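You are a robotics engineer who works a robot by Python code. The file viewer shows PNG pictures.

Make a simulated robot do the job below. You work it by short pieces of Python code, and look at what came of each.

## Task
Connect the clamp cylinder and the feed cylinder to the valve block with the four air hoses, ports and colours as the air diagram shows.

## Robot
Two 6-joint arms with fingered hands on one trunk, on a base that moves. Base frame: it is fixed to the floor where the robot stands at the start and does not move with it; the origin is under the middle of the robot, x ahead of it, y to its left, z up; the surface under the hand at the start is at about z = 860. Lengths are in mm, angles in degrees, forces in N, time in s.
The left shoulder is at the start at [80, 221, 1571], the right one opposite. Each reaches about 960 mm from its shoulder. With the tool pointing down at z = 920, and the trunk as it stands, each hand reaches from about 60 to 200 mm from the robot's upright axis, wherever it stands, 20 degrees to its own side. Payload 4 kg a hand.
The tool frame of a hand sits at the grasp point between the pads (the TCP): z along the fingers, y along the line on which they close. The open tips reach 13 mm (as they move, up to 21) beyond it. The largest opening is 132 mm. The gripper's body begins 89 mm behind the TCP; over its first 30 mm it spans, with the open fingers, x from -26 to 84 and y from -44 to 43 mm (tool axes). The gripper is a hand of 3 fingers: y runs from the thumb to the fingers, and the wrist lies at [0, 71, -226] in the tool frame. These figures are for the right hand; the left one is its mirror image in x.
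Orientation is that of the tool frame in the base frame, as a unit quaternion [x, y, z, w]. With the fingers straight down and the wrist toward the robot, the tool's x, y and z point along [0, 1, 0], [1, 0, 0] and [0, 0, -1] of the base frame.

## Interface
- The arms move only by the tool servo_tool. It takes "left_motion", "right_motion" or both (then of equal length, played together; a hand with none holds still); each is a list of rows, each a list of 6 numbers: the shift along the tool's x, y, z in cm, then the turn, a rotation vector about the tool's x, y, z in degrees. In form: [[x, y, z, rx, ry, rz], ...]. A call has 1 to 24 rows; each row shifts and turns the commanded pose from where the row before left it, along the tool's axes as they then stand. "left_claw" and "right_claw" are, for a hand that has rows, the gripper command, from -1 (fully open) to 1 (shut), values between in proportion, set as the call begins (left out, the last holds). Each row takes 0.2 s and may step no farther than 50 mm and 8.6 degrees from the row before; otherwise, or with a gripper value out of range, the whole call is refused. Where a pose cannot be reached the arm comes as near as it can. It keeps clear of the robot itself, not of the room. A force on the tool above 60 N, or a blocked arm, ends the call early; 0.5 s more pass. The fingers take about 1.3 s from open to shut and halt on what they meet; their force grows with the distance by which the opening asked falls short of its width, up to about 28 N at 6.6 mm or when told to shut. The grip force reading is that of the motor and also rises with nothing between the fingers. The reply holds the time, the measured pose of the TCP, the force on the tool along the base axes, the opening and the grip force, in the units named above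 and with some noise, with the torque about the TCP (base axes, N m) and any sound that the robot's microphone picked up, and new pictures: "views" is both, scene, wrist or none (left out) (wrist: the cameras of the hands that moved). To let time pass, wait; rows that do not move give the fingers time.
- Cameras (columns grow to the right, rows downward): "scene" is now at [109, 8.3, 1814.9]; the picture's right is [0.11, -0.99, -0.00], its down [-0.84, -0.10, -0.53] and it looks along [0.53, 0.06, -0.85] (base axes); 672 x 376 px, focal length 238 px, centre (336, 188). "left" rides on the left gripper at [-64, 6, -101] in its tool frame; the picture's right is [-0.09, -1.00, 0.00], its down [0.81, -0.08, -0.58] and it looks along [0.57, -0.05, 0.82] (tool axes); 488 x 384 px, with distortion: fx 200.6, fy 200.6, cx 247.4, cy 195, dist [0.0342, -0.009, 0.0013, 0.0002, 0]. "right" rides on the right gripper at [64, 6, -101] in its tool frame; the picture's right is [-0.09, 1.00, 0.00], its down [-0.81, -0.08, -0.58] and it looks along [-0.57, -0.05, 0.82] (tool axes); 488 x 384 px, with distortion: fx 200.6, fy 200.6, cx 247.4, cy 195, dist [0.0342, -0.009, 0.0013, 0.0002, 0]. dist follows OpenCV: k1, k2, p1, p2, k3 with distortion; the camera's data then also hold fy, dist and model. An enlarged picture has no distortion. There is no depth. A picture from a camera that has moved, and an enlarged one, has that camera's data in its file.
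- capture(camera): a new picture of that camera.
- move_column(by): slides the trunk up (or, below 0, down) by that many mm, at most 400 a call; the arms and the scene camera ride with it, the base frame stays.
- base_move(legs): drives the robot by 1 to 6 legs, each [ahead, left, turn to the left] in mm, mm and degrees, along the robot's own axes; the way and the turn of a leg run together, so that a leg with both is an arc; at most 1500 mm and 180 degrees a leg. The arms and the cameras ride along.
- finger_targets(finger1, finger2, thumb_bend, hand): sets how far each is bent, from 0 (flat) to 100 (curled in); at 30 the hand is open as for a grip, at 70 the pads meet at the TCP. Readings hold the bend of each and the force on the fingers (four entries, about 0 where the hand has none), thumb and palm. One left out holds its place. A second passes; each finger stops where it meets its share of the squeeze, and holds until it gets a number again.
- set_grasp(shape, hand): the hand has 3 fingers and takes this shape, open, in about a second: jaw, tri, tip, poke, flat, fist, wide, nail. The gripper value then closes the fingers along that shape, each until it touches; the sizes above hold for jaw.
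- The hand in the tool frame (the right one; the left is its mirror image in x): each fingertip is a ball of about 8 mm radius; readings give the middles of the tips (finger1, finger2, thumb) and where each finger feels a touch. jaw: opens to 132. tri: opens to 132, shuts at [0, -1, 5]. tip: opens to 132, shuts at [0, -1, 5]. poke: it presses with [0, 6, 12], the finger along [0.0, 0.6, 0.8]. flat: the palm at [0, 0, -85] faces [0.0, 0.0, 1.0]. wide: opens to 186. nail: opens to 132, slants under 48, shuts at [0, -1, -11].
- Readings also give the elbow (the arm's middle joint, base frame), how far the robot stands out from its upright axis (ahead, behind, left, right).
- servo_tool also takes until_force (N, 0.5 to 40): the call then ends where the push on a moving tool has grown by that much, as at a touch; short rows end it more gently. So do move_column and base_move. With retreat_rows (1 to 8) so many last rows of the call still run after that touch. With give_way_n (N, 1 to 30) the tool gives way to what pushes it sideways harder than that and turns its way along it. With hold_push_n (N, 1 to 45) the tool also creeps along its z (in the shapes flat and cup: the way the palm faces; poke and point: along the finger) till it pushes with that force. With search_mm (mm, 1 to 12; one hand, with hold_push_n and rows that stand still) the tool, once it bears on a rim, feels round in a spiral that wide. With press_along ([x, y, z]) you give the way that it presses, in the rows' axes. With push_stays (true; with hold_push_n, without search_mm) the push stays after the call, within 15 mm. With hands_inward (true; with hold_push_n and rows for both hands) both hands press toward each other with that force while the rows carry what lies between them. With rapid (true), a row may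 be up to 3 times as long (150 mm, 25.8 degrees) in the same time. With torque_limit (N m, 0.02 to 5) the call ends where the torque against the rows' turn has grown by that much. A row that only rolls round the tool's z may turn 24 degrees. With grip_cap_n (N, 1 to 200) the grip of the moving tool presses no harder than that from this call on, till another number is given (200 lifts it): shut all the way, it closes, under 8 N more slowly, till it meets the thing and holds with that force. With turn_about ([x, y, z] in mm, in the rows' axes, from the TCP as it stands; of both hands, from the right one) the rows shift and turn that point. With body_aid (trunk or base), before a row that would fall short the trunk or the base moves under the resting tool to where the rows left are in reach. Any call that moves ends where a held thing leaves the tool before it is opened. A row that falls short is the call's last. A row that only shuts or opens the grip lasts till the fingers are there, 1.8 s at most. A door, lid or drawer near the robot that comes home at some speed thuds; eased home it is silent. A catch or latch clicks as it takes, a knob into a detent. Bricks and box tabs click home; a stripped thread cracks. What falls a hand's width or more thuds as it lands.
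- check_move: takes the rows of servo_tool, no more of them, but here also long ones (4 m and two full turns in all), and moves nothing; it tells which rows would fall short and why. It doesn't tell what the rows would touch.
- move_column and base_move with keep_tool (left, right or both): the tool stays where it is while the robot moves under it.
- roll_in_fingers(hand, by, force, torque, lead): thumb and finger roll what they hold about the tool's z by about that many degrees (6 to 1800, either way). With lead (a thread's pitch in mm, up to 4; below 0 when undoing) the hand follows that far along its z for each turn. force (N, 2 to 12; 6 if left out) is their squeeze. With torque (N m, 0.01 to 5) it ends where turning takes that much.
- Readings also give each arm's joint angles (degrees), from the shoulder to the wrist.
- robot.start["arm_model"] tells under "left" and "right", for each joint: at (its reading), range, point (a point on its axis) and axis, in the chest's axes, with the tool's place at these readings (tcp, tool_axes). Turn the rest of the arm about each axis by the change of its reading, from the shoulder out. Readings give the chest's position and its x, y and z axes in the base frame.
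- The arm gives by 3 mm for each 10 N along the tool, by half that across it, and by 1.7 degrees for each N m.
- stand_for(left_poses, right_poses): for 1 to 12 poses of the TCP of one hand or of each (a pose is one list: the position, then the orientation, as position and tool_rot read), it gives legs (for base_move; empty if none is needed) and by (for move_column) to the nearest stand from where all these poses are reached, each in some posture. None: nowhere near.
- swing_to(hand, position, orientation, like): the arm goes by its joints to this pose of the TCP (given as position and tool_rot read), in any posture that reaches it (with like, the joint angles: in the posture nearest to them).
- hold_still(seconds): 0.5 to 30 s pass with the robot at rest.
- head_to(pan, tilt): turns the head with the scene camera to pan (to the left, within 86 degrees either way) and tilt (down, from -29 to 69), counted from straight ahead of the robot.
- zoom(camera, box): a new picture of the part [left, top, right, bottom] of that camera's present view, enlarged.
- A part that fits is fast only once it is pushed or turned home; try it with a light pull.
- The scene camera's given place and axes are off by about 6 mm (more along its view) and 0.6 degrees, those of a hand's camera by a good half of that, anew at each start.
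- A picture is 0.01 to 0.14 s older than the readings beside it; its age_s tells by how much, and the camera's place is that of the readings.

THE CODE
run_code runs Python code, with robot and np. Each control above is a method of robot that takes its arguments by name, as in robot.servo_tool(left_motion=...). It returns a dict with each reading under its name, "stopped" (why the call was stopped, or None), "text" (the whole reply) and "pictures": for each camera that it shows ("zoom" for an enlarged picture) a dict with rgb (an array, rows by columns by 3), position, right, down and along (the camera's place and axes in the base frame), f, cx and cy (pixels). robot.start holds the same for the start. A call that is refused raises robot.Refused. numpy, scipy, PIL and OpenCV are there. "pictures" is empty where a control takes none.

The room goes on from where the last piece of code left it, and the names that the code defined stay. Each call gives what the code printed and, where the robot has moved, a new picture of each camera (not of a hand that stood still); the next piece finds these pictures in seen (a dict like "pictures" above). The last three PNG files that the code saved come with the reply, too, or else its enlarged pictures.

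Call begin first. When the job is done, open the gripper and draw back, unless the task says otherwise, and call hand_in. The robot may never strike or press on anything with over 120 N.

Request:
begin()

```text
The code runs in /workdir/runs/start0.
clock: 0.0
left_position: [625.6, 268.9, 986.1]
left_tool_rot: [0.707, 0.707, -0.001, 0.0]
left_contact_force: [0.9, -0.3, 0.6]
left_moment: [-0.02, -0.01, -0.01]
left_finger_gap: 131.8
left_grasp_force: 0.1
left_shape: jaw
left_bend: [30.0, 30.0, 30.0]
left_finger forces: [0.0, 0.0, 0.0, 0.0, 0.0, 0.1]
left_fingertips: [[-11.9, 74.1, 5.2], [12.5, 74.2, 5.3], [0.4, -75.2, 3.8]]
left_joint angles: [4.5, 44.8, 0.0, 31.5, -3.2, -116.1, -4.9]
left_elbow: [369.6, 243.5, 1330.5]
right_position: [626.3, -268.4, 985.1]
right_tool_rot: [0.708, 0.707, 0.0, -0.001]
right_contact_force: [0.1, 0.2, 0.2]
right_moment: [0.02, -0.02, 0.02]
right_finger_gap: 132.0
right_grasp_force: 0.1
right_shape: jaw
right_bend: [30.0, 30.0, 30.0]
right_finger forces: [0.1, 0.0, 0.0, 0.0, 0.0, 0.0]
right_fingertips: [[12.0, 74.0, 4.5], [-12.1, 73.5, 4.5], [-0.8, -75.5, 3.9]]
right_joint angles: [4.4, 44.8, 0.0, 31.5, -3.1, -116.1, -4.7]
right_elbow: [371.6, -241.8, 1330.3]
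trunk travel left (down, up): [-823.0, 17.0]
robot x, y, heading: [1.7, -1.9, -0.0]
stands out: [755.0, 290.0, 311.0, 310.0]
chest position: [5.3, -0.7, 1571.0]
chest axes: [[1.0, 0.0, -0.0038], [0.0, 1.0, 0.0], [0.0038, 0.0, 1.0]]
head pan, tilt: [6.6, 57.5]
at 0 s; pictures: scene, right, left
```

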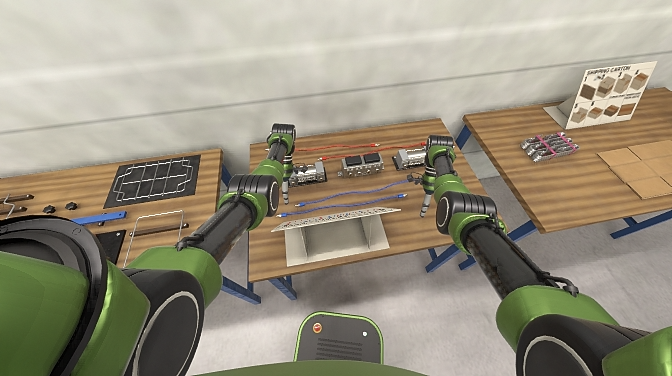

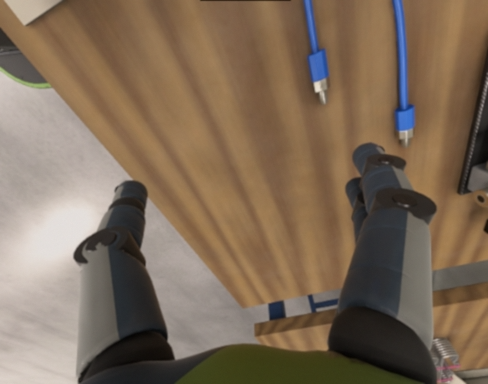

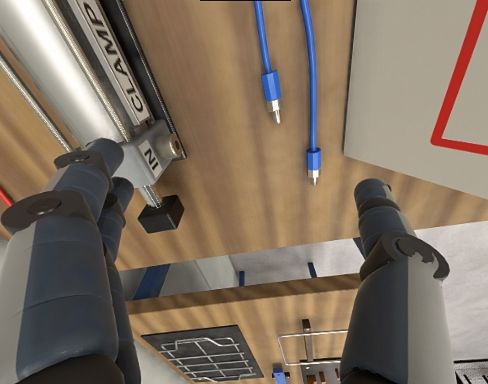

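```python
import numpy as np, cv2, time
from PIL import Image
print(robot.start.keys())
print(robot.start['arm_model'])
r=robot.zoom(camera='scene',box=[250,120,450,270]); Image.fromarray(r['pictures']['zoom']['rgb']).save('z1.png')
print({k:v for k,v in r['pictures']['zoom'].items() if k!='rgb'}, r['pictures']['zoom']['rgb'].shape)
r=robot.zoom(camera='scene',box=[270,135,380,200]); Image.fromarray(r['pictures']['zoom']['rgb']).save('z2.png')
r=robot.zoom(camera='scene',box=[330,130,440,195]); Image.fromarray(r['pictures']['zoom']['rgb']).save('z3.png')
```

```text
dict_keys(['stopped', 'text', 'clock', 'left_position', 'left_tool_rot', 'left_contact_force', 'left_moment', 'left_finger_gap', 'left_grasp_force', 'left_shape', 'left_bend', 'left_finger forces', 'left_fingertips', 'left_joint angles', 'left_elbow', 'right_position', 'right_tool_rot', 'right_contact_force', 'right_moment', 'right_finger_gap', 'right_grasp_force', 'right_shape', 'right_bend', 'right_finger forces', 'right_fingertips', 'right_joint angles', 'right_elbow', 'trunk travel left (down, up)', 'robot x, y, heading', 'stands out', 'chest position', 'chest axes', 'head pan, tilt', 'pictures', 'arm_model'])
{'left': {'at': [4.54, 44.79, 0.0, 31.53, -3.24, -116.09, -4.91], 'range': [[-107.0, 107.0], [-66.0, 124.0], [0.0, 0.0], [2.0, 147.0], [-164.0, 164.0], [-115.0, 115.0], [-172.0, 172.0]], 'point': [[73.6, 220.8, 104.0], [74.0, 220.8, 0.4], [153.3, 227.1, -79.1], [365.1, 243.9, -237.8], [462.4, 251.6, -300.2], [687.9, 269.4, -354.3], [643.2, 269.4, -408.2]], 'axis': [[-0.0038, 0.0, 1.0], [0.0791, -0.9969, 0.0003], [0.0, 0.0, 0.0], [0.0791, -0.9969, 0.0003], [-0.9695, -0.0769, 0.2327], [0.0659, -0.9963, -0.0546], [0.6383, 0.0, 0.7698]], 'slides': [False, False, False, False, False, False, False], 'tcp':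 [618.5, 269.4, -580.3], 'tool_axes': [[0.0, 1.0, 0.0], [1.0, 0.0, 0.0058], [0.0058, 0.0, -1.0]]}, 'right': {'at': [4.39, 44.83, 0.0, 31.52, -3.13, -116.09, -4.75], 'range': [[-107.0, 107.0], [-66.0, 124.0], [0.0, 0.0], [2.0, 147.0], [-164.0, 164.0], [-115.0, 115.0], [-172.0, 172.0]], 'point': [[73.6, -220.8, 104.0], [74.0, -220.8, 0.4], [153.4, -226.9, -79.1], [365.3, -243.1, -237.7], [462.7, -250.6, -300.0], [688.2, -267.9, -354.0], [643.6, -267.9, -408.0]], 'axis': [[0.0038, 0.0, -1.0], [-0.0766, -0.9971, -0.0003], [0.0, 0.0, 0.0], [-0.0766, -0.9971, -0.0003], [0.9698, -0.0744, -0.2323], [-0.0638, -0.9966, 0.0528], [-0.638, 0.0001, -0.7701]], 'slides': [False, False, False, False, False, False, False], 'tcp': [618.9, -267.9, -580.1], 'tool_axes': [[0.0, 1.0, 0.0], [1.0, 0.0, 0.0063], [0.0063, 0.0, -1.0]]}}
{'position': array([ 109. ,    8.3, 1814.9]), 'right': array([ 1.142e-01, -9.935e-01, -4.000e-04]), 'down': array([-0.8401, -0.0963, -0.5339]), 'along': array([ 0.5303,  0.0613, -0.8456]), 'f': 597.9, 'cx': 300.9, 'cy': 170.5, 'age_s': 0.022} (376, 672, 3)
at 0 s; pictures: z1.png, z2.png, z3.png
```

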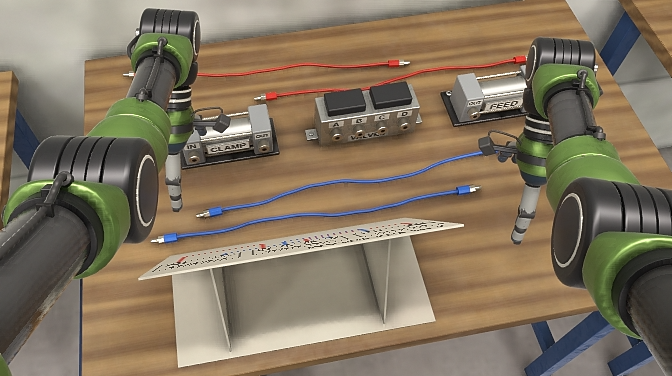

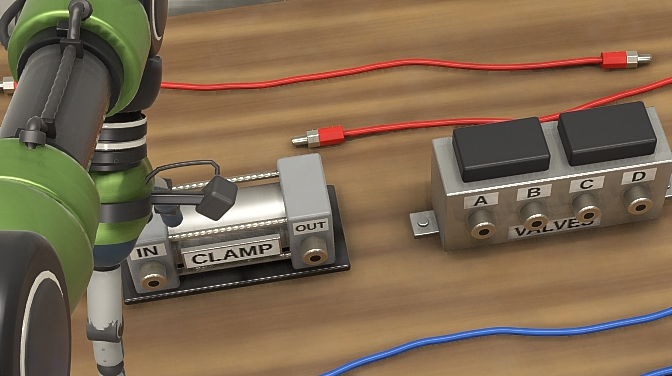

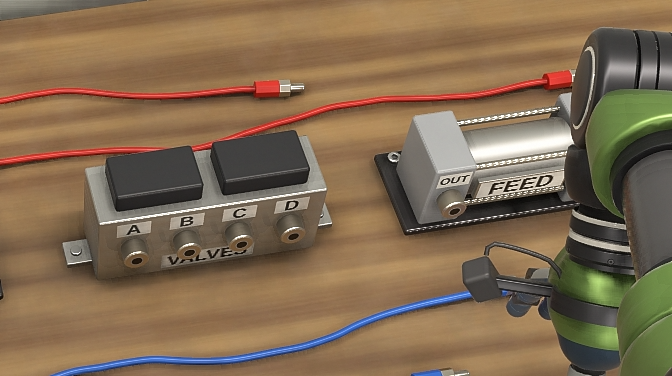

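```python
from scipy.spatial.transform import Rotation as Rot
import json, pickle
np.set_printoptions(precision=2, suppress=True, linewidth=150)
ST={}
def upd(r):
    for k,v in r.items():
        if k not in('pictures','text'): ST[k]=v
    return r
upd(robot.start)
def pose(h):
    return np.array(ST[h+'_position'],float), Rot.from_quat(ST[h+'_tool_rot']).as_matrix()
def ray(pic,u,v):
    if 'dist' in pic and pic['dist'] is not None:
        K=np.array([[pic['f'],0,pic['cx']],[0,pic.get('fy',pic['f']),pic['cy']],[0,0,1.]])
        x,y=cv2.undistortPoints(np.array([[[u,v]]],float),K,np.array(pic['dist'],float))[0,0]
    else:
        x=(u-pic['cx'])/pic['f']; y=(v-pic['cy'])/pic['f']
    d=np.array(pic['right'])*x+np.array(pic['down'])*y+np.array(pic['along'])
    return np.array(pic['position'],float), d/np.linalg.norm(d)
def atz(pic,u,v,z):
    o,d=ray(pic,u,v); return o+d*(z-o[2])/d[2]
def proj(pic,P):
    P=np.atleast_2d(np.array(P,float))-np.array(pic['position'])
    c=np.stack([P@pic['right'],P@pic['down'],P@pic['along']],1)
    if 'dist' in pic and pic['dist'] is not None:
        K=np.array([[pic['f'],0,pic['cx']],[0,pic.get('fy',pic['f']),pic['cy']],[0,0,1.]])
        return cv2.projectPoints(c,np.zeros(3),np.zeros(3),K,np.array(pic['dist'],float))[0][:,0]
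    return np.stack([c[:,0]/c[:,2]*pic['f']+pic['cx'],c[:,1]/c[:,2]*pic['f']+pic['cy']],1)
def tri(obs):
    A=np.zeros((3,3));b=np.zeros(3);R=[]
    for pic,u,v in obs:
        o,d=ray(pic,u,v);M=np.eye(3)-np.outer(d,d);A+=M;b+=M@o;R.append((o,M))
    P=np.linalg.solve(A,b)
    return P,[round(float(np.linalg.norm(M@(P-o))),2) for o,M in R]
PICS={}
def zoom(cam,box,name):
    r=robot.zoom(camera=cam,box=[int(b) for b in box]); p=r['pictures']['zoom']; PICS[name]=p
    Image.fromarray(p['rgb']).save(name+'.png'); return p
for k,p in robot.start['pictures'].items():
    print(k,{a:b for a,b in p.items() if a!='rgb'})
p=zoom('scene',[250,120,450,270],'s0')
for n,(u,v,z) in dict(A=(336,136,890),D=(405,126,890),cIN=(194,160,880),cOUT=(263,149,880),fOUT=(474,115,880),b1L=(205,215,865),b2L=(160,240,865),b2R=(470,190,865),r1R=(400,63,865),r2L=(262,97,865),r1L=(128,75,865),r2R=(525,59,865),
   base1=(178,367,860),base2=(435,320,860),base3=(172,275,860),tl=(85,60,860),tr=(572,0,860),br=(700,300,860)).items():
    print(n,atz(p,u,v,z))
```

```text
scene {'position': array([ 109. ,    8.3, 1814.9]), 'right': array([ 0.11, -0.99, -0.  ]), 'down': array([-0.84, -0.1 , -0.53]), 'along': array([ 0.53,  0.06, -0.85]), 'f': 238.5, 'cx': 336.0, 'cy': 188.0, 'age_s': 0.022}
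right {'position': array([ 633. , -203.4, 1085.5]), 'right': array([ 1.  , -0.09, -0.  ]), 'down': array([-0.07, -0.81,  0.58]), 'along': array([-0.05, -0.57, -0.82]), 'f': 200.6, 'cx': 247.4, 'cy': 195.0, 'fy': 200.6, 'dist': array([ 0.03, -0.01,  0.  ,  0.  ,  0.  ]), 'model': 'radial', 'age_s': 0.023}
left {'position': array([ 632.4,  203.1, 1085.5]), 'right': array([-1.  , -0.09,  0.  ]), 'down': array([-0.08,  0.81,  0.58]), 'along': array([-0.06,  0.57, -0.82]), 'f': 200.6, 'cx': 247.4, 'cy': 195.0, 'fy': 200.6, 'dist': array([ 0.03, -0.01,  0.  ,  0.  ,  0.  ]), 'model': 'radial', 'age_s': 0.038}
A [773.58  17.99 890.  ]
D [ 812.15 -111.64  890.  ]
cIN [695.59 277.34 880.  ]
cOUT [734.93 152.81 880.  ]
fOUT [ 862.11 -246.98  880.  ]
b1L [591.27 237.37 865.  ]
b2L [533.66 305.79 865.  ]
b2R [ 698.01 -236.93  865.  ]
r1R [ 996.31 -100.74  865.  ]
r2L [871.59 176.1  865.  ]
r1L [898.03 463.1  865.  ]
r2R [1038.   -364.84  865.  ]
base1 [324.79 227.03 860.  ]
base2 [ 446.27 -172.7   860.  ]
base3 [473.99 271.38 860.  ]
tl [932.89 568.17 860.  ]
tr [1240.3  -489.73  860.  ]
br [ 530.65 -610.14  860.  ]
at 0 s; pictures: s0.png
```

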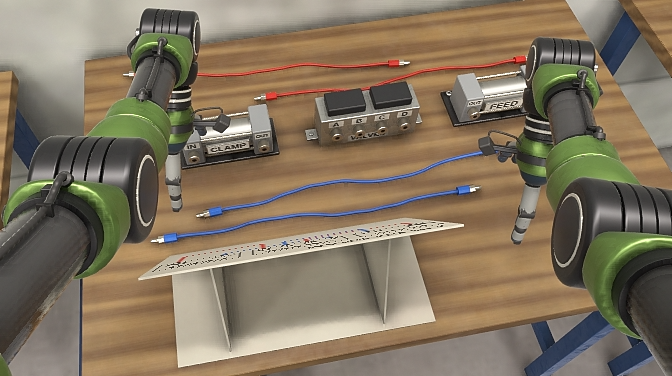

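```python
from scipy.optimize import least_squares
AM=robot.start['arm_model']
IDX=[0,1,3,4,5,6]
def chest():
    return np.array(ST['chest position'],float), np.array(ST['chest axes'],float).T
def rotm(ax,a):
    ax=np.array(ax,float);ax/=np.linalg.norm(ax)
    K=np.array([[0,-ax[2],ax[1]],[ax[2],0,-ax[0]],[-ax[1],ax[0],0]]);a=np.radians(a)
    return np.eye(3)+np.sin(a)*K+(1-np.cos(a))*K@K
def fk(h,q,ch=None):
    m=AM[h]; cp,cR=ch if ch is not None else chest()
    R=np.eye(3);t=np.zeros(3);pts=[]
    for i in IDX:
        p=np.array(m['point'][i]); pts.append(R@p+t)
        Ri=rotm(m['axis'][i],q[i]-m['at'][i]); t=t+R@(p-Ri@p); R=R@Ri
    P=R@np.array(m['tcp'])+t; T=R@np.array(m['tool_axes']).T
    return cp+cR@P, cR@T, [cp+cR@x for x in pts]
def ik(h,P,T,q0,ch=None):
    m=AM[h]; lo=np.array([m['range'][i][0] for i in IDX])-1.5; hi=np.array([m['range'][i][1] for i in IDX])+1.5
    def full(x):
        q=np.zeros(7);q[IDX]=x;return q
    def f(x):
        p,R,_=fk(h,full(x),ch); return np.r_[p-P,200*Rot.from_matrix(R@T.T).as_rotvec()]
    s=least_squares(f,np.clip(np.array(q0,float)[IDX],lo+.01,hi-.01),bounds=(lo,hi),max_nfev=60)
    return full(s.x),np.linalg.norm(s.fun)
for h in('left','right'):
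    p,R,pts=fk(h,ST[h+'_joint angles']);print(p,R,np.array(pts))
p=PICS['s0']
bl=atz(p,166,259,863);br=atz(p,402,217,863);print(bl,br,np.linalg.norm(bl-br))
for z in(1100,1120,1140,1160):
    a=atz(p,138,278,z);b=atz(p,464,225,z);print(z,a,b,np.linalg.norm(a-b))
s=robot.start['pictures']['scene']
for uv in [(249,280),(300,270),(400,250),(480,233),(250,144),(440,118)]: print(uv,atz(s,*uv,860))
zoom('scene',[260,180,420,270],'z1');zoom('scene',[220,220,480,376],'z2')
```

```text
[621.52 268.16 988.32] [[ 0.  1.  0.]
 [ 1. -0. -0.]
 [-0.  0. -1.]] [[  79.3   220.1  1674.72]
 [  79.3   220.1  1571.12]
 [ 369.55  243.   1331.86]
 [ 466.6   250.63 1269.06]
 [ 691.89  268.27 1214.02]
 [ 646.96  268.26 1160.31]]
[ 621.53 -268.61  988.18] [[ 0.  1.  0.]
 [ 1. -0.  0.]
 [ 0.  0. -1.]] [[  79.3  -221.5  1674.72]
 [  79.3  -221.5  1571.12]
 [ 369.57 -243.84 1331.76]
 [ 466.68 -251.35 1269.  ]
 [ 691.92 -268.69 1213.95]
 [ 647.06 -268.64 1160.16]]
[500.44 287.53 863.  ] [ 628.6  -114.21  863.  ] 421.686483477062
1100 [ 373.35  247.24 1100.  ] [ 496.57 -166.35 1100.  ] 431.55141619973006
1120 [ 365.96  240.55 1120.  ] [ 485.73 -161.46 1120.  ] 419.47835937500685
1140 [ 358.56  233.87 1140.  ] [ 474.89 -156.58 1140.  ] 407.40530255028364
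1160 [ 351.17  227.18 1160.  ] [ 464.05 -151.69 1160.  ] 395.33224572556054
(249, 280) [258.47 359.38 860.  ]
(300, 270) [317.06 173.61 860.  ]
(400, 250) [ 441.26 -215.11  860.  ]
(480, 233) [ 553.62 -553.31  860.  ]
(250, 144) [932.42 567.35 860.  ]
(440, 118) [1254.57 -467.93  860.  ]
at 0 s; pictures: z1.png, z2.png
```

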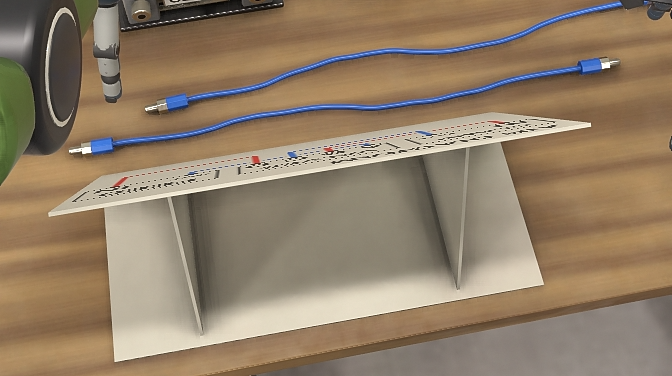

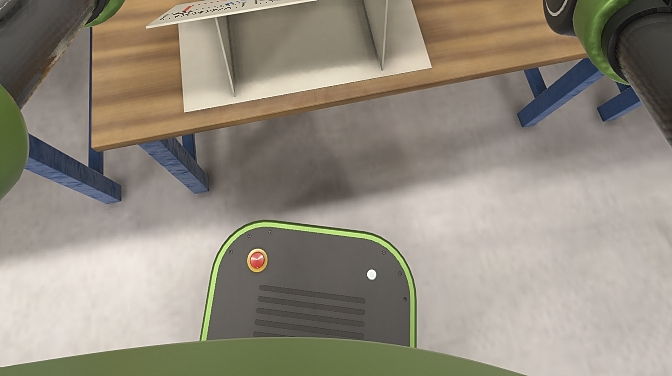

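```python
from scipy.spatial.transform import Slerp
TH=17.5
W=rotm([0,0,1],TH)   # columns u,v,z
U,V,Z=W[:,0],W[:,1],W[:,2]
def B(u,v,z): return W@np.array([u,v,z],float)
def Tt(P): return np.asarray(P,float)@W
BOARD=dict(u0=563,z0=863,u1=420,z1=1120,v0=-303,v1=122)
def dboard(P):
    p=Tt(np.atleast_2d(P));b=BOARD
    a=np.array([b['u0'],b['z0']]);d=np.array([b['u1'],b['z1']])-a
    s=np.clip(((p[:,[0,2]]-a)@d)/(d@d),0,1)
    e=p[:,[0,2]]-a-s[:,None]*d
    dv=np.maximum(0,np.maximum(b['v0']-p[:,1],p[:,1]-b['v1']))
    return np.sqrt((e**2).sum(1)+dv**2)
def spheres(h,q,ch=None):
    P,T,pts=fk(h,q,ch);S=[];sx=1 if h=='right' else -1
    def seg(a,b,r,n,name):
        for t in np.linspace(0,1,n): S.append((a+(b-a)*t,r,name))
    seg(pts[1],pts[2],65,10,'upper');seg(pts[2],pts[3],65,4,'elbow');seg(pts[3],pts[4],48,10,'fore');S.append((pts[4],62,'wrist'))
    seg(pts[4],pts[5],50,3,'w2');seg(pts[5],P+T@[0,0,-115],52,3,'hand')
    S.append((P+T@[64*sx,6,-101],25,'cam'))
    return S
def clear(h,q,ch=None):
    S=spheres(h,q,ch);d=dboard(np.array([s[0] for s in S]))-np.array([s[1] for s in S]);i=d.argmin()
    return d[i],S[i][2]
def interp(P0,T0,P1,T1,step=30,astep=7):
    ang=np.degrees(Rot.from_matrix(T0.T@T1).magnitude())
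    n=int(max(1,np.ceil(np.linalg.norm(P1-P0)/step),np.ceil(ang/astep)))
    sl=Slerp([0,1],Rot.from_matrix([T0,T1]))
    return [(P0+(P1-P0)*k/n,sl(k/n).as_matrix()) for k in range(1,n+1)]
def path(h,wps,step=30,astep=7,start=None):
    P,T=pose(h) if start is None else start;out=[]
    for P1,T1 in wps:
        P1=P if P1 is None else np.array(P1,float);T1=T if T1 is None else T1
        out+=interp(P,T,P1,T1,step,astep);P,T=P1,T1
    return out
def rows_of(h,ps):
    P,T=pose(h);rows=[]
    for P1,T1 in ps:
        rows.append([float(x) for x in np.r_[T.T@(P1-P)/10,np.degrees(Rot.from_matrix(T.T@T1).as_rotvec())]]);P,T=P1,T1
    return rows
def sim(h,ps,q=None,ch=None,verbose=True):
    q=np.array(ST[h+'_joint angles'] if q is None else q,float);worst=(1e9,'',0);emax=0;Q=[];jump=0
    for k,(P,T) in enumerate(ps):
        q1,e=ik(h,P,T,q,ch);jump=max(jump,np.abs(q1-q).max());q=q1;emax=max(emax,e);c=clear(h,q,ch);Q.append(q)
        if c[0]<worst[0]: worst=(c[0],c[1],k)
    Q=np.array(Q)
    if verbose: print(h,'n',len(ps),'ikerr %.1f'%emax,'clear %.0f %s @%d'%worst,'jump %.0f'%jump,'qend',q.round(0),'qmin',Q.min(0).round(0),'qmax',Q.max(0).round(0))
    return emax,worst[0],q
def show(h,r=None):
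    P,T=pose(h)
    print(h,'t=%.1f'%ST['clock'],'uvz',Tt(P),'F',Tt(ST[h+'_contact_force']),'gap',ST[h+'_finger_gap'],'grip',ST[h+'_grasp_force'],'q',ST[h+'_joint angles'],'stop',ST.get('stopped'))
    if r is not None:
        for l in r['text'].split('\n'):
            if any(w in l.lower() for w in('sound','click','thud','hear','short','search','felt')): print('  >>',l)
def servo(h,rows,claw=None,**kw):
    a={h+'_motion':rows}
    if claw is not None:a[h+'_claw']=float(claw)
    return upd(robot.servo_tool(**a,**kw))
def go(h,wps,step=30,astep=7,claw=None,minclear=15,maxerr=6,force=False,quiet=False,**kw):
    ps=path(h,wps,step,astep);e,c,q=sim(h,ps,verbose=not quiet)
    if not force and (e>maxerr or c<minclear): raise RuntimeError('plan rejected e=%.1f c=%.0f'%(e,c))
    rows=rows_of(h,ps)
    for i in range(0,len(rows),24):
        r=servo(h,rows[i:i+24],claw,**kw)
        if r['stopped']: print('STOPPED',r['stopped']);break
    show(h,r);return r
def ori(h,fwd,tilt=0,roll=0):
    # camera looks toward heading fwd (deg, table frame); tilt>0: fingers point toward fwd
    f=B(np.cos(np.radians(fwd)),np.sin(np.radians(fwd)),0)
    t=np.radians(tilt);z=-Z*np.cos(t)+f*np.sin(t);a=f*np.cos(t)+Z*np.sin(t)
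    x=a if h=='left' else -a
    T=np.column_stack([x,np.cross(z,x),z])
    return rotm(f,roll)@T
show('left');show('right')
print(clear('left',ST['left_joint angles']),clear('right',ST['right_joint angles']))
P,T=pose('left')
ps=path('left',[(P+[30,0,50],ori('left',120)),(B(720,0,1110),ori('left',180,5)),(B(720,-90,1110),ori('left',180,10))])
sim('left',ps)
print(robot.check_move(left_motion=rows_of('left',ps)[:24])['text'])
```

```text
left t=0.0 uvz [677.51  68.33 986.1 ] F [ 0.77 -0.56  0.6 ] gap 131.8 grip 0.1 q [4.5, 44.8, 0.0, 31.5, -3.2, -116.1, -4.9] stop None
right t=0.0 uvz [ 516.6  -444.31  985.1 ] F [0.16 0.16 0.2 ] gap 132.0 grip 0.1 q [4.4, 44.8, 0.0, 31.5, -3.1, -116.1, -4.7] stop None
(np.float64(114.70290242688392), 'elbow') (np.float64(93.86410245163644), 'cam')
left n 20 ikerr 0.0 clear 115 elbow @15 jump 8 qend [ -1.  49.   0.  44.  41. -88. 112.] qmin [  -1.   39.    0.   25.    1. -115.    2.] qmax [  9.  49.   0.  62.  41. -88. 112.]
left hand would fall short: row 4 (row 4: joint 5 at its end (1 is at the shoulder); short by 9.0 mm and 7.0 degrees; another posture of the arm reaches the last pose; with body_aid the robot looks for a place from which the rows are in reach)
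left fingertips at the last pose, as now bent (base frame): [[700.0, 205.0, 1104.0], [677.0, 198.0, 1108.0], [734.0, 59.0, 1107.0]]
at 0 s; pictures: scene
```

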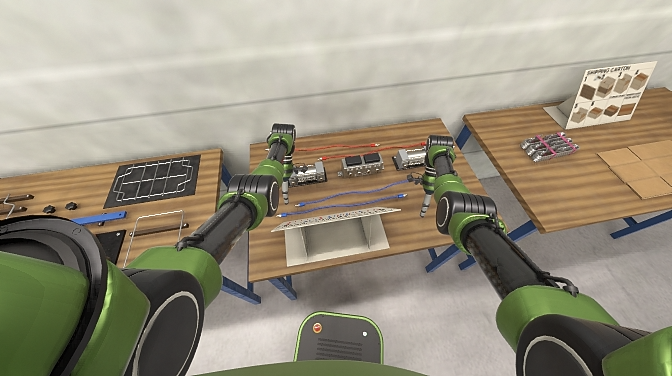

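```python
def chk(h,ps):
    t=robot.check_move(**{h+'_motion':rows_of(h,ps)[:24]})['text'];print(t.split('\n')[0]);return t
P,T=pose('left')
Ry=lambda a:rotm([0,1,0],a)
wps=[(P+[45,0,40],Ry(-14)@T),(B(730,20,1090),Ry(-10)@ori('left',150)),(B(720,-90,1110),ori('left',180,10))]
ps=path('left',wps);sim('left',ps);t=chk('left',ps)
if 'would fall short' not in t:
    r=go('left',wps)
```

```text
left n 21 ikerr 1.4 clear 99 elbow @14 jump 7 qend [ -1.  49.   0.  44.  41. -88. 112.] qmin [  -1.   36.    0.   37.   -3. -116.   -5.] qmax [  8.  49.   0.  65.  41. -88. 112.]
left hand would fall short: row 1, 3, 21 (row 1: joint 5 at its end (1 is at the shoulder); short by 15.0 mm and 4.0 degrees; another posture of the arm reaches the last pose; with body_aid the robot looks for a place from which the rows are in reach)
at 0 s; pictures: scene
```

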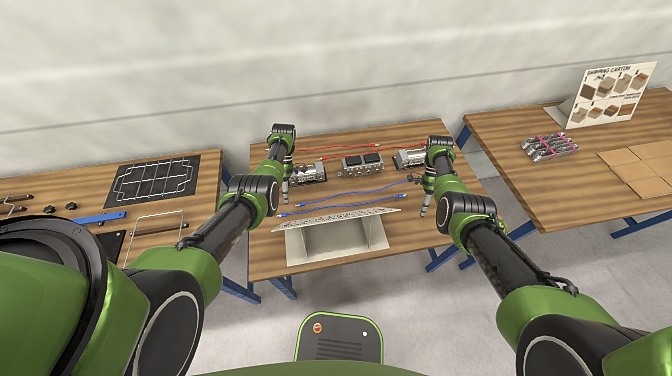

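```python
for wps in ([(P+[80,0,35],Ry(-16)@T)],[(P+[80,0,35],Ry(-16)@T),(B(750,20,1090),Ry(-10)@ori('left',150))],
  [(P+[80,0,35],Ry(-16)@T),(B(750,20,1090),Ry(-10)@ori('left',150)),(B(720,-80,1100),ori('left',178,8))],
  [(P+[80,0,35],Ry(-16)@T),(B(750,20,1090),Ry(-10)@ori('left',150)),(B(720,-60,1100),ori('left',175,5))]):
    ps=path('left',wps);sim('left',ps);t=chk('left',ps)
```

```text
left n 3 ikerr 0.0 clear 130 elbow @0 jump 5 qend [   4.   47.    0.   34.   -2. -106.   -5.] qmin [   4.   47.    0.   30.   -3. -112.   -5.] qmax [   5.   47.    0.   34.   -2. -106.   -5.]
every row is in reach
left n 15 ikerr 0.0 clear 117 elbow @14 jump 7 qend [   9.   40.    0.   58.   39. -102.   72.] qmin [   4.   40.    0.   30.   -3. -112.   -5.] qmax [   9.   48.    0.   58.   39. -102.   72.]
every row is in reach
left n 20 ikerr 0.0 clear 117 elbow @14 jump 8 qend [ -0.  47.   0.  46.  40. -88. 109.] qmin [  -0.   40.    0.   30.   -3. -112.   -5.] qmax [  9.  48.   0.  58.  40. -88. 109.]
every row is in reach
left n 20 ikerr 0.0 clear 117 elbow @14 jump 7 qend [  1.  43.   0.  53.  40. -91. 106.] qmin [   1.   40.    0.   30.   -3. -112.   -5.] qmax [  9.  48.   0.  58.  40. -91. 106.]
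every row is in reach
at 0 s; pictures: scene
```

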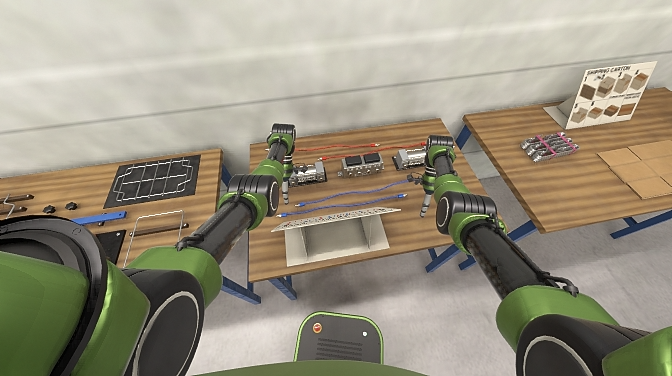

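```python
r=go('left',[(P+[80,0,35],Ry(-16)@T),(B(750,20,1090),Ry(-10)@ori('left',150)),(B(720,-80,1100),ori('left',178,8))])
```

```text
left n 20 ikerr 0.0 clear 117 elbow @14 jump 8 qend [ -0.  47.   0.  46.  40. -88. 109.] qmin [  -0.   40.    0.   30.   -3. -112.   -5.] qmax [  9.  48.   0.  58.  40. -88. 109.]
left t=5.2 uvz [ 720.37  -79.39 1099.  ] F [-1.38 -0.72  0.7 ] gap 131.8 grip 0.1 q [-0.3, 45.2, 0.0, 49.8, 40.4, -89.5, 110.2] stop None
at 5 s; pictures: scene, left
```

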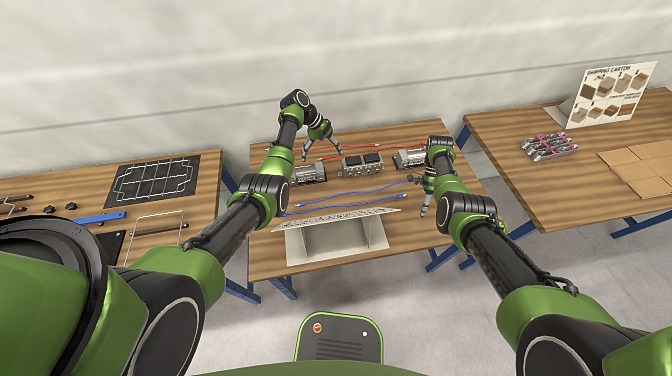

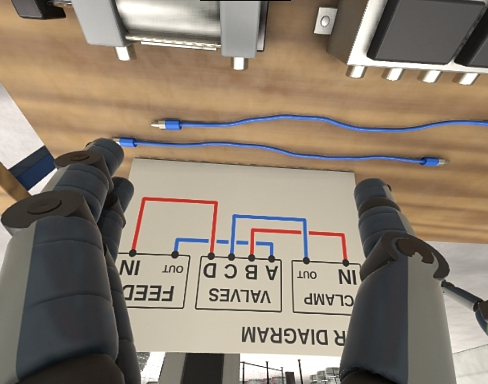

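```python
PICS['L1']=seen['left']
p=zoom('left',[100,140,380,360],'d1');Image.fromarray(p['rgb'][::-1,::-1]).resize((976,768),Image.LANCZOS).save('d1.png')
p=zoom('left',[330,0,488,124],'l1a');p=zoom('left',[100,0,280,142],'l1b')
```

```text
at 5 s; pictures: d1.png, l1a.png, l1b.png
```

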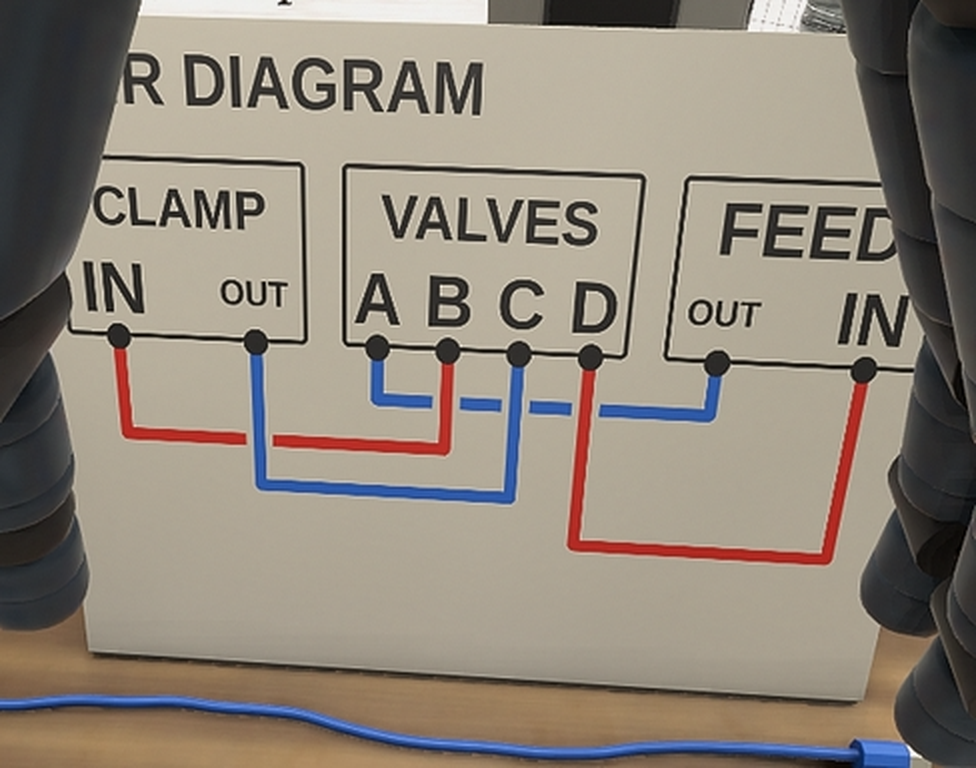

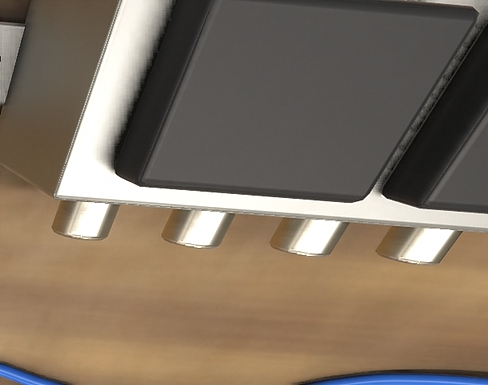

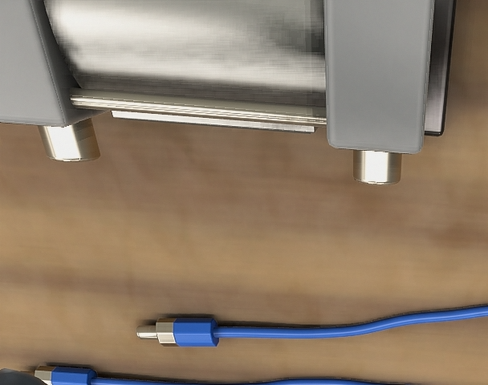

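```python
I3=(np.zeros(3),np.eye(3))
KIN={}
for h in('left','right'):
    m=AM[h];q=np.zeros(7)
    R=np.eye(3);ax=[]
    for i in IDX:
        ax.append(R@np.array(m['axis'][i])/np.linalg.norm(m['axis'][i]));R=R@rotm(m['axis'][i],-m['at'][i])
    P0,T0,pts=fk(h,q,I3)
    KIN[h]=dict(ax=ax,P0=P0,T0=T0,pts=pts,wt=T0.T@(pts[4]-P0))
    print(h,np.array(ax),np.array(pts),P0,T0,KIN[h]['wt'],sep='\n')
def aik(h,P,T,ch,flip=False):
    k=KIN[h];cp,cR=ch;P=cR.T@(P-cp);T=cR.T@T
    w=P+T@k['wt'];S=k['pts'][1];E=k['pts'][2];Wp=k['pts'][4]
    d=w-S;az=np.degrees(np.arctan2(d[1],d[0]));q1=az*np.sign(k['ax'][0][2])
    r=np.hypot(d[0],d[1]);zz=d[2];a=E-S;b=Wp-E;l1=np.hypot(a[0],a[2]);l2=np.hypot(b[0],b[2]);D=np.hypot(r,zz)
    c=(D*D-l1*l1-l2*l2)/(2*l1*l2)
    if abs(c)>1: return None
    e=np.arccos(c);a1=np.arctan2(zz,r)-np.arctan2(l2*np.sin(e),l1+l2*np.cos(e))
    a0=np.arctan2(a[2],a[0]);b0=np.arctan2(b[2],b[0])
    q2=np.degrees(a1-a0);q3=np.degrees(e-(b0-a0))
    R3=rotm(k['ax'][0],q1)@rotm(k['ax'][1],q2)@rotm(k['ax'][2],q3)
    Rw=R3.T@T@k['T0'].T
    x=k['ax'][3];y=k['ax'][4]-x*(x@k['ax'][4]);y/=np.linalg.norm(y);F=np.column_stack([x,y,np.cross(x,y)])
    e4,e5,e6=Rot.from_matrix(F.T@Rw@F).as_euler('XYX',degrees=True)
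    if not flip: e4,e5,e6=e4+180,-e5,e6+180
    wr=lambda a:(a+180)%360-180
    return np.array([q1,q2,0,q3,wr(e4),e5,wr(e6)*np.sign(k['ax'][5]@x)])
for h in('left','right'):
    q=ST[h+'_joint angles'];P,T,_=fk(h,q);print(q,aik(h,P,T,chest()))
```

```text
left
[[-0.  0.  1.]
 [-0. -1. -0.]
 [-0. -1. -0.]
 [-0. -0.  1.]
 [ 0. -1. -0.]
 [-0. -0.  1.]]
[[  73.6   220.8   104.  ]
 [  74.    220.8     0.4 ]
 [ 113.43  220.87 -374.38]
 [  75.89  220.87 -483.97]
 [  76.82  220.8  -716.55]
 [  77.1   220.8  -786.57]]
[ 168.53  220.81 -934.45]
[[-0.    0.76  0.65]
 [ 1.   -0.    0.  ]
 [ 0.    0.65 -0.76]]
[  -0.     70.71 -225.6 ]
right
[[ 0.  0. -1.]
 [-0. -1. -0.]
 [-0. -1. -0.]
 [ 0.  0. -1.]
 [-0. -1. -0.]
 [ 0.  0. -1.]]
[[  73.6  -220.8   104.  ]
 [  74.   -220.8     0.4 ]
 [ 113.34 -220.79 -374.43]
 [  75.85 -220.82 -484.06]
 [  76.75 -220.82 -716.58]
 [  77.12 -220.81 -786.62]]
[ 168.45 -220.81 -934.56]
[[ 0.    0.76  0.65]
 [ 1.   -0.   -0.  ]
 [ 0.    0.65 -0.76]]
[  -0.01   70.72 -225.66]
[-0.3, 45.2, 0.0, 49.8, 40.4, -89.5, 110.2] [ -0.3   45.2    0.    49.81  40.4  -89.5  110.2 ]
[4.4, 44.9, 0.0, 31.4, -3.1, -116.1, -4.8] [   4.4    44.91    0.     31.39   -3.1  -116.09   -4.8 ]
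at 5 s; pictures: none, as the robot has not moved
```

```python
def chs(u,v,hd,z): return (B(u,v,z),rotm([0,0,1],TH+hd))
def okq(q):
    return q is not None and abs(q[0])<100 and -60<q[1]<118 and 10<q[3]<142 and abs(q[4])<158 and 8<abs(q[5])<109 and abs(q[6])<165
def score(h,P,T,ch):
    q=aik(h,P,T,ch)
    if not okq(q): return -999,q
    return clear(h,q,ch)[0],q
tasks=dict(b1L=((635,25,868),90),b2L=((601,108,868),90),b1R=((635,-497,868),-90),b2R=((594,-413,868),-90),
 r1L=((993,150,868),90),r1R=((922,-373,868),-90),r2L=((884,-117,868),90),r2R=((880,-637,868),-90),
 cIN=((715,55,885),0),cOUT=((715,-75,885),0),A=((712,-215,895),0),Bp=((712,-260,895),0),C=((712,-306,895),0),D=((712,-351,895),0),fOUT=((715,-495,885),0),fIN=((715,-625,885),0))
t0=time.time()
RES={}
for n,(p,f) in tasks.items():
  for h in('left','right'):
    for rev in(0,180):
        T=ori(h,f+rev);L=[]
        for u in(60,130,200):
          for v in(-600,-480,-380,-280,-180,-80):
            for z in(1380,1480,1530,1580):
                s,q=score(h,B(*p),T,chs(u,v,0,z))
                if s>-900:L.append((round(s),u,v,z))
        L.sort(reverse=True);RES[n,h,rev]=L
        print(n,h,rev,len([l for l in L if l[0]>25]),L[:3])
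print(time.time()-t0)
```

```text
b1L left 0 6 [(69, 200, -480, 1580), (48, 60, -180, 1530), (46, 130, -80, 1580)]
b1L left 180 0 [(2, 60, -480, 1580), (-1, 200, -600, 1580), (-19, 130, -480, 1580)]
b1L right 0 0 [(15, 200, -180, 1580), (-5, 200, -280, 1480), (-7, 60, -180, 1480)]
b1L right 180 3 [(69, 200, -180, 1480), (37, 200, -80, 1530), (33, 130, -80, 1480)]
b2L left 0 0 [(25, 200, -480, 1530), (22, 200, -380, 1580), (13, 130, -280, 1580)]
b2L left 180 0 [(-15, 130, -480, 1580), (-17, 200, -600, 1530), (-22, 200, -480, 1580)]
b2L right 0 0 [(10, 200, -180, 1530), (5, 130, -80, 1580), (-7, 60, -80, 1530)]
b2L right 180 1 [(40, 200, -80, 1530), (3, 200, -80, 1480), (-2, 200, -180, 1380)]
b1R left 0 19 [(109, 60, -600, 1380), (101, 130, -600, 1380), (93, 60, -600, 1480)]
b1R left 180 5 [(117, 130, -600, 1580), (67, 200, -480, 1580), (65, 130, -480, 1530)]
b1R right 0 10 [(153, 200, -600, 1530), (152, 200, -480, 1580), (152, 130, -280, 1580)]
b1R right 180 53 [(164, 200, -480, 1580), (164, 200, -480, 1530), (164, 200, -600, 1580)]
b2R left 0 1 [(28, 60, -480, 1380), (22, 130, -480, 1380), (21, 60, -480, 1480)]
b2R left 180 4 [(87, 60, -600, 1580), (68, 200, -280, 1580), (48, 130, -380, 1580)]
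b2R right 0 8 [(71, 200, -480, 1580), (71, 200, -600, 1530), (71, 200, -600, 1480)]
b2R right 180 51 [(74, 200, -380, 1580), (74, 200, -480, 1580), (74, 200, -480, 1530)]
r1L left 0 0 []
r1L left 180 0 []
r1L right 0 0 []
r1L right 180 0 []
r1R left 0 3 [(83, 200, -480, 1480), (75, 200, -280, 1380), (56, 130, -480, 1380)]
r1R left 180 0 []
r1R right 0 0 []
r1R right 180 3 [(156, 200, -380, 1380), (142, 200, -280, 1480), (128, 130, -280, 1380)]
r2L left 0 0 []
r2L left 180 6 [(106, 200, -180, 1530), (96, 200, -480, 1530), (95, 200, -600, 1480)]
r2L right 0 2 [(127, 200, -80, 1530), (41, 200, -80, 1480), (0, 130, -80, 1380)]
r2L right 180 0 []
r2R left 0 4 [(172, 200, -600, 1480), (149, 130, -600, 1380), (100, 200, -600, 1380)]
r2R left 180 0 []
r2R right 0 0 []
r2R right 180 12 [(384, 200, -600, 1530), (373, 200, -600, 1480), (361, 200, -600, 1380)]
cIN left 0 9 [(71, 200, -600, 1530), (65, 130, -80, 1580), (60, 130, -380, 1580)]
cIN left 180 10 [(103, 200, -480, 1530), (83, 130, -280, 1580), (82, 130, -380, 1530)]
cIN right 0 2 [(77, 200, -80, 1480), (33, 130, -80, 1380)]
cIN right 180 4 [(104, 200, -180, 1530), (82, 130, -80, 1530), (74, 200, -80, 1580)]
cOUT left 0 11 [(87, 130, -80, 1530), (85, 130, -180, 1580), (75, 200, -80, 1580)]
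cOUT left 180 9 [(84, 200, -600, 1530), (64, 130, -380, 1580), (60, 130, -80, 1580)]
cOUT right 0 2 [(82, 200, -80, 1580), (39, 200, -180, 1480), (24, 200, -80, 1530)]
cOUT right 180 5 [(64, 200, -280, 1530), (64, 130, -80, 1580), (57, 200, -180, 1580)]
A left 0 12 [(94, 200, -180, 1580), (66, 60, -380, 1530), (62, 200, -80, 1480)]
A left 180 13 [(66, 130, -180, 1580), (65, 200, -80, 1580), (61, 130, -80, 1530)]
A right 0 5 [(62, 130, -280, 1480), (57, 200, -280, 1530), (54, 130, -80, 1580)]
A right 180 23 [(128, 200, -480, 1480), (120, 200, -380, 1580), (104, 200, -480, 1380)]
Bp left 0 8 [(68, 200, -180, 1530), (60, 130, -380, 1580), (58, 200, -280, 1580)]
Bp left 180 14 [(98, 200, -80, 1580), (70, 60, -280, 1530), (68, 130, -600, 1580)]
Bp right 0 8 [(83, 200, -280, 1580), (83, 130, -180, 1580), (70, 200, -380, 1480)]
Bp right 180 28 [(150, 200, -480, 1530), (150, 200, -600, 1380), (144, 200, -480, 1480)]
C left 0 11 [(89, 130, -380, 1580), (87, 200, -280, 1580), (63, 60, -480, 1530)]
C left 180 9 [(73, 200, -80, 1530), (62, 130, -280, 1580), (61, 200, -180, 1580)]
C right 0 7 [(91, 200, -380, 1530), (68, 200, -280, 1580), (57, 130, -180, 1580)]
C right 180 38 [(150, 200, -480, 1580), (150, 200, -480, 1530), (150, 200, -480, 1480)]
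D left 0 15 [(80, 60, -600, 1530), (78, 130, -280, 1480), (74, 130, -600, 1580)]
D left 180 12 [(94, 130, -280, 1580), (90, 200, -180, 1580), (61, 60, -380, 1530)]
D right 0 16 [(121, 200, -380, 1580), (121, 200, -480, 1480), (104, 130, -280, 1580)]
D right 180 46 [(156, 200, -380, 1580), (156, 200, -480, 1580), (156, 200, -480, 1530)]
fOUT left 0 13 [(178, 130, -600, 1580), (138, 60, -600, 1480), (137, 200, -480, 1580)]
fOUT left 180 17 [(94, 60, -600, 1530), (81, 130, -480, 1580), (81, 130, -600, 1580)]
fOUT right 0 38 [(207, 200, -480, 1580), (207, 200, -600, 1480), (199, 200, -480, 1530)]
fOUT right 180 52 [(226, 200, -600, 1580), (225, 200, -380, 1580), (225, 200, -480, 1580)]
fIN left 0 4 [(239, 200, -600, 1580), (179, 130, -600, 1480), (172, 60, -600, 1380)]
fIN left 180 16 [(164, 130, -600, 1580), (128, 60, -600, 1480), (121, 200, -480, 1580)]
fIN right 0 50 [(296, 200, -600, 1580), (295, 200, -600, 1530), (295, 130, -600, 1530)]
fIN right 180 42 [(327, 200, -480, 1580), (327, 200, -480, 1530), (327, 200, -480, 1480)]
2.8877384662628174
at 5 s; pictures: none, as the robot has not moved
```

```python
def sim(h,ps,q=None,ch=None,verbose=True):
    ch=chest() if ch is None else ch
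    q=np.array(ST[h+'_joint angles'] if q is None else q,float);worst=(1e9,'',0);emax=0;Q=[];jump=0
    for k,(P,T) in enumerate(ps):
        q1=aik(h,P,T,ch,flip=q[5]>0)
        if q1 is None or q1[3]<4 or abs(q1[5])>113 or abs(q1[4])>162 or abs(q1[6])>170 or abs(q1[0])>105:
            emax=99
            if verbose: print('  unreachable row',k,None if q1 is None else q1.round(0))
            if q1 is None: continue
        jump=max(jump,np.abs(q1-q).max());q=q1;c=clear(h,q,ch);Q.append(q)
        if c[0]<worst[0]: worst=(c[0],c[1],k)
    Q=np.array(Q)
    if jump>45: emax=max(emax,50)
    if verbose and len(Q): print(h,'n',len(ps),'err %.0f'%emax,'clear %.0f %s @%d'%worst,'jump %.0f'%jump,'qend',q.round(0),'qmin',Q.min(0).round(0),'qmax',Q.max(0).round(0))
    return emax,worst[0],q
for wps in ([(B(620,-40,1190),ori('left',180,35))],[(B(620,-20,1200),ori('left',170,35))],[(B(620,0,1200),ori('left',180,35,20))],[(B(620,0,1200),ori('left',180,35,-20))]):
    ps=path('left',wps);sim('left',ps);t=chk('left',ps)
```

```text
unreachable row 4 [   3.   44.    0.   61.   54. -115.  137.]
left n 5 err 99 clear 141 upper @4 jump 6 qend [   3.   44.    0.   61.   54. -115.  137.] qmin [   0.   44.    0.   50.   42. -115.  114.] qmax [  3.  46.   0.  61.  54. -94. 137.]
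every row is in reach
  unreachable row 4 [   3.   46.    0.   56.   50. -117.  126.]
  unreachable row 5 [   3.   46.    0.   58.   53. -122.  130.]
left n 6 err 99 clear 151 elbow @0 jump 6 qend [   3.   46.    0.   58.   53. -122.  130.] qmin [   0.   46.    0.   49.   41. -122.  112.] qmax [  3.  47.   0.  58.  53. -95. 130.]
left hand would fall short: row 5, 6 (row 5: joint 5 at its end (1 is at the shoulder); short by 12.0 mm and 2.0 degrees; no clear posture reaches the last pose from here; it does with the base 0.0 mm ahead and 100.0 to the left; it does with the tool turned by [-24.0, -3.0, 17.0] degrees about the base axes; with body_aid the robot looks for a place from which the rows are in reach)
  unreachable row 5 [  12.   40.    0.   64.   72. -116.  130.]
left n 6 err 99 clear 123 elbow @5 jump 6 qend [  12.   40.    0.   64.   72. -116.  130.] qmin [   2.   40.    0.   51.   45. -116.  112.] qmax [ 12.  45.   0.  64.  72. -94. 130.]
left hand would fall short: row 6 (row 6: joint 5 at its end (1 is at the shoulder); short by 8.0 mm and 1.0 degrees; no clear posture reaches the last pose from here; it does with the base 71.0 mm ahead and 71.0 to the left; it does with the tool turned by [-13.0, -1.0, 8.0] degrees about the base axes; with body_aid the robot looks for a place from which the rows are in reach)
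  unreachable row 4 [   0.   46.    0.   59.   36. -116.  135.]
  unreachable row 5 [   1.   46.    0.   61.   36. -122.  140.]
left n 6 err 99 clear 150 elbow @0 jump 6 qend [   1.   46.    0.   61.   36. -122.  140.] qmin [  -0.   46.    0.   50.   36. -122.  115.] qmax [  1.  46.   0.  61.  39. -94. 140.]
left hand would fall short: row 5, 6 (row 5: joint 5 at its end (1 is at the shoulder); short by 10.0 mm and 2.0 degrees; no clear posture reaches the last pose from here; it does with the base 318.0 mm ahead and 318.0 to the left; it does with the tool turned by [-22.0, -13.0, 16.0] degrees about the base axes; with body_aid the robot looks for a place from which the rows are in reach)
at 5 s; pictures: scene
```

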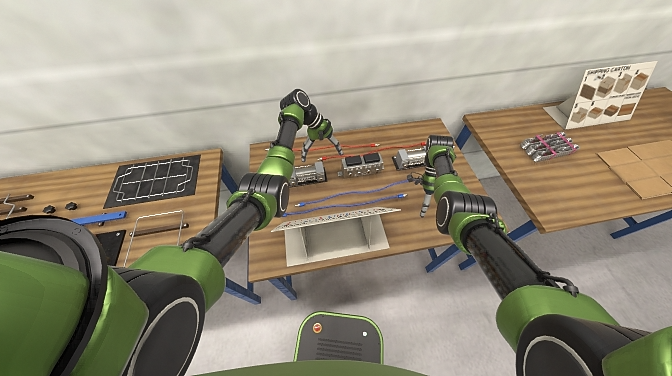

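```python
r=go('left',[(B(620,-40,1185),ori('left',182,31))])
p=robot.capture(camera='left')['pictures']['left'];PICS['L2']=p
Image.fromarray(p['rgb'][::-1,::-1]).resize((976,768),Image.LANCZOS).save('a.png')
```

```text
left n 5 err 0 clear 127 elbow @4 jump 6 qend [   3.   41.    0.   67.   52. -113.  137.] qmin [   0.   41.    0.   52.   42. -113.  115.] qmax [  3.  45.   0.  67.  52. -94. 137.]
left t=6.9 uvz [ 619.94  -40.07 1187.7 ] F [ 0.13 -0.25  0.1 ] gap 131.8 grip 0.0 q [3.1, 39.8, 0.0, 69.3, 52.7, -113.6, 138.1] stop None
at 7 s; pictures: scene, left, a.png
```

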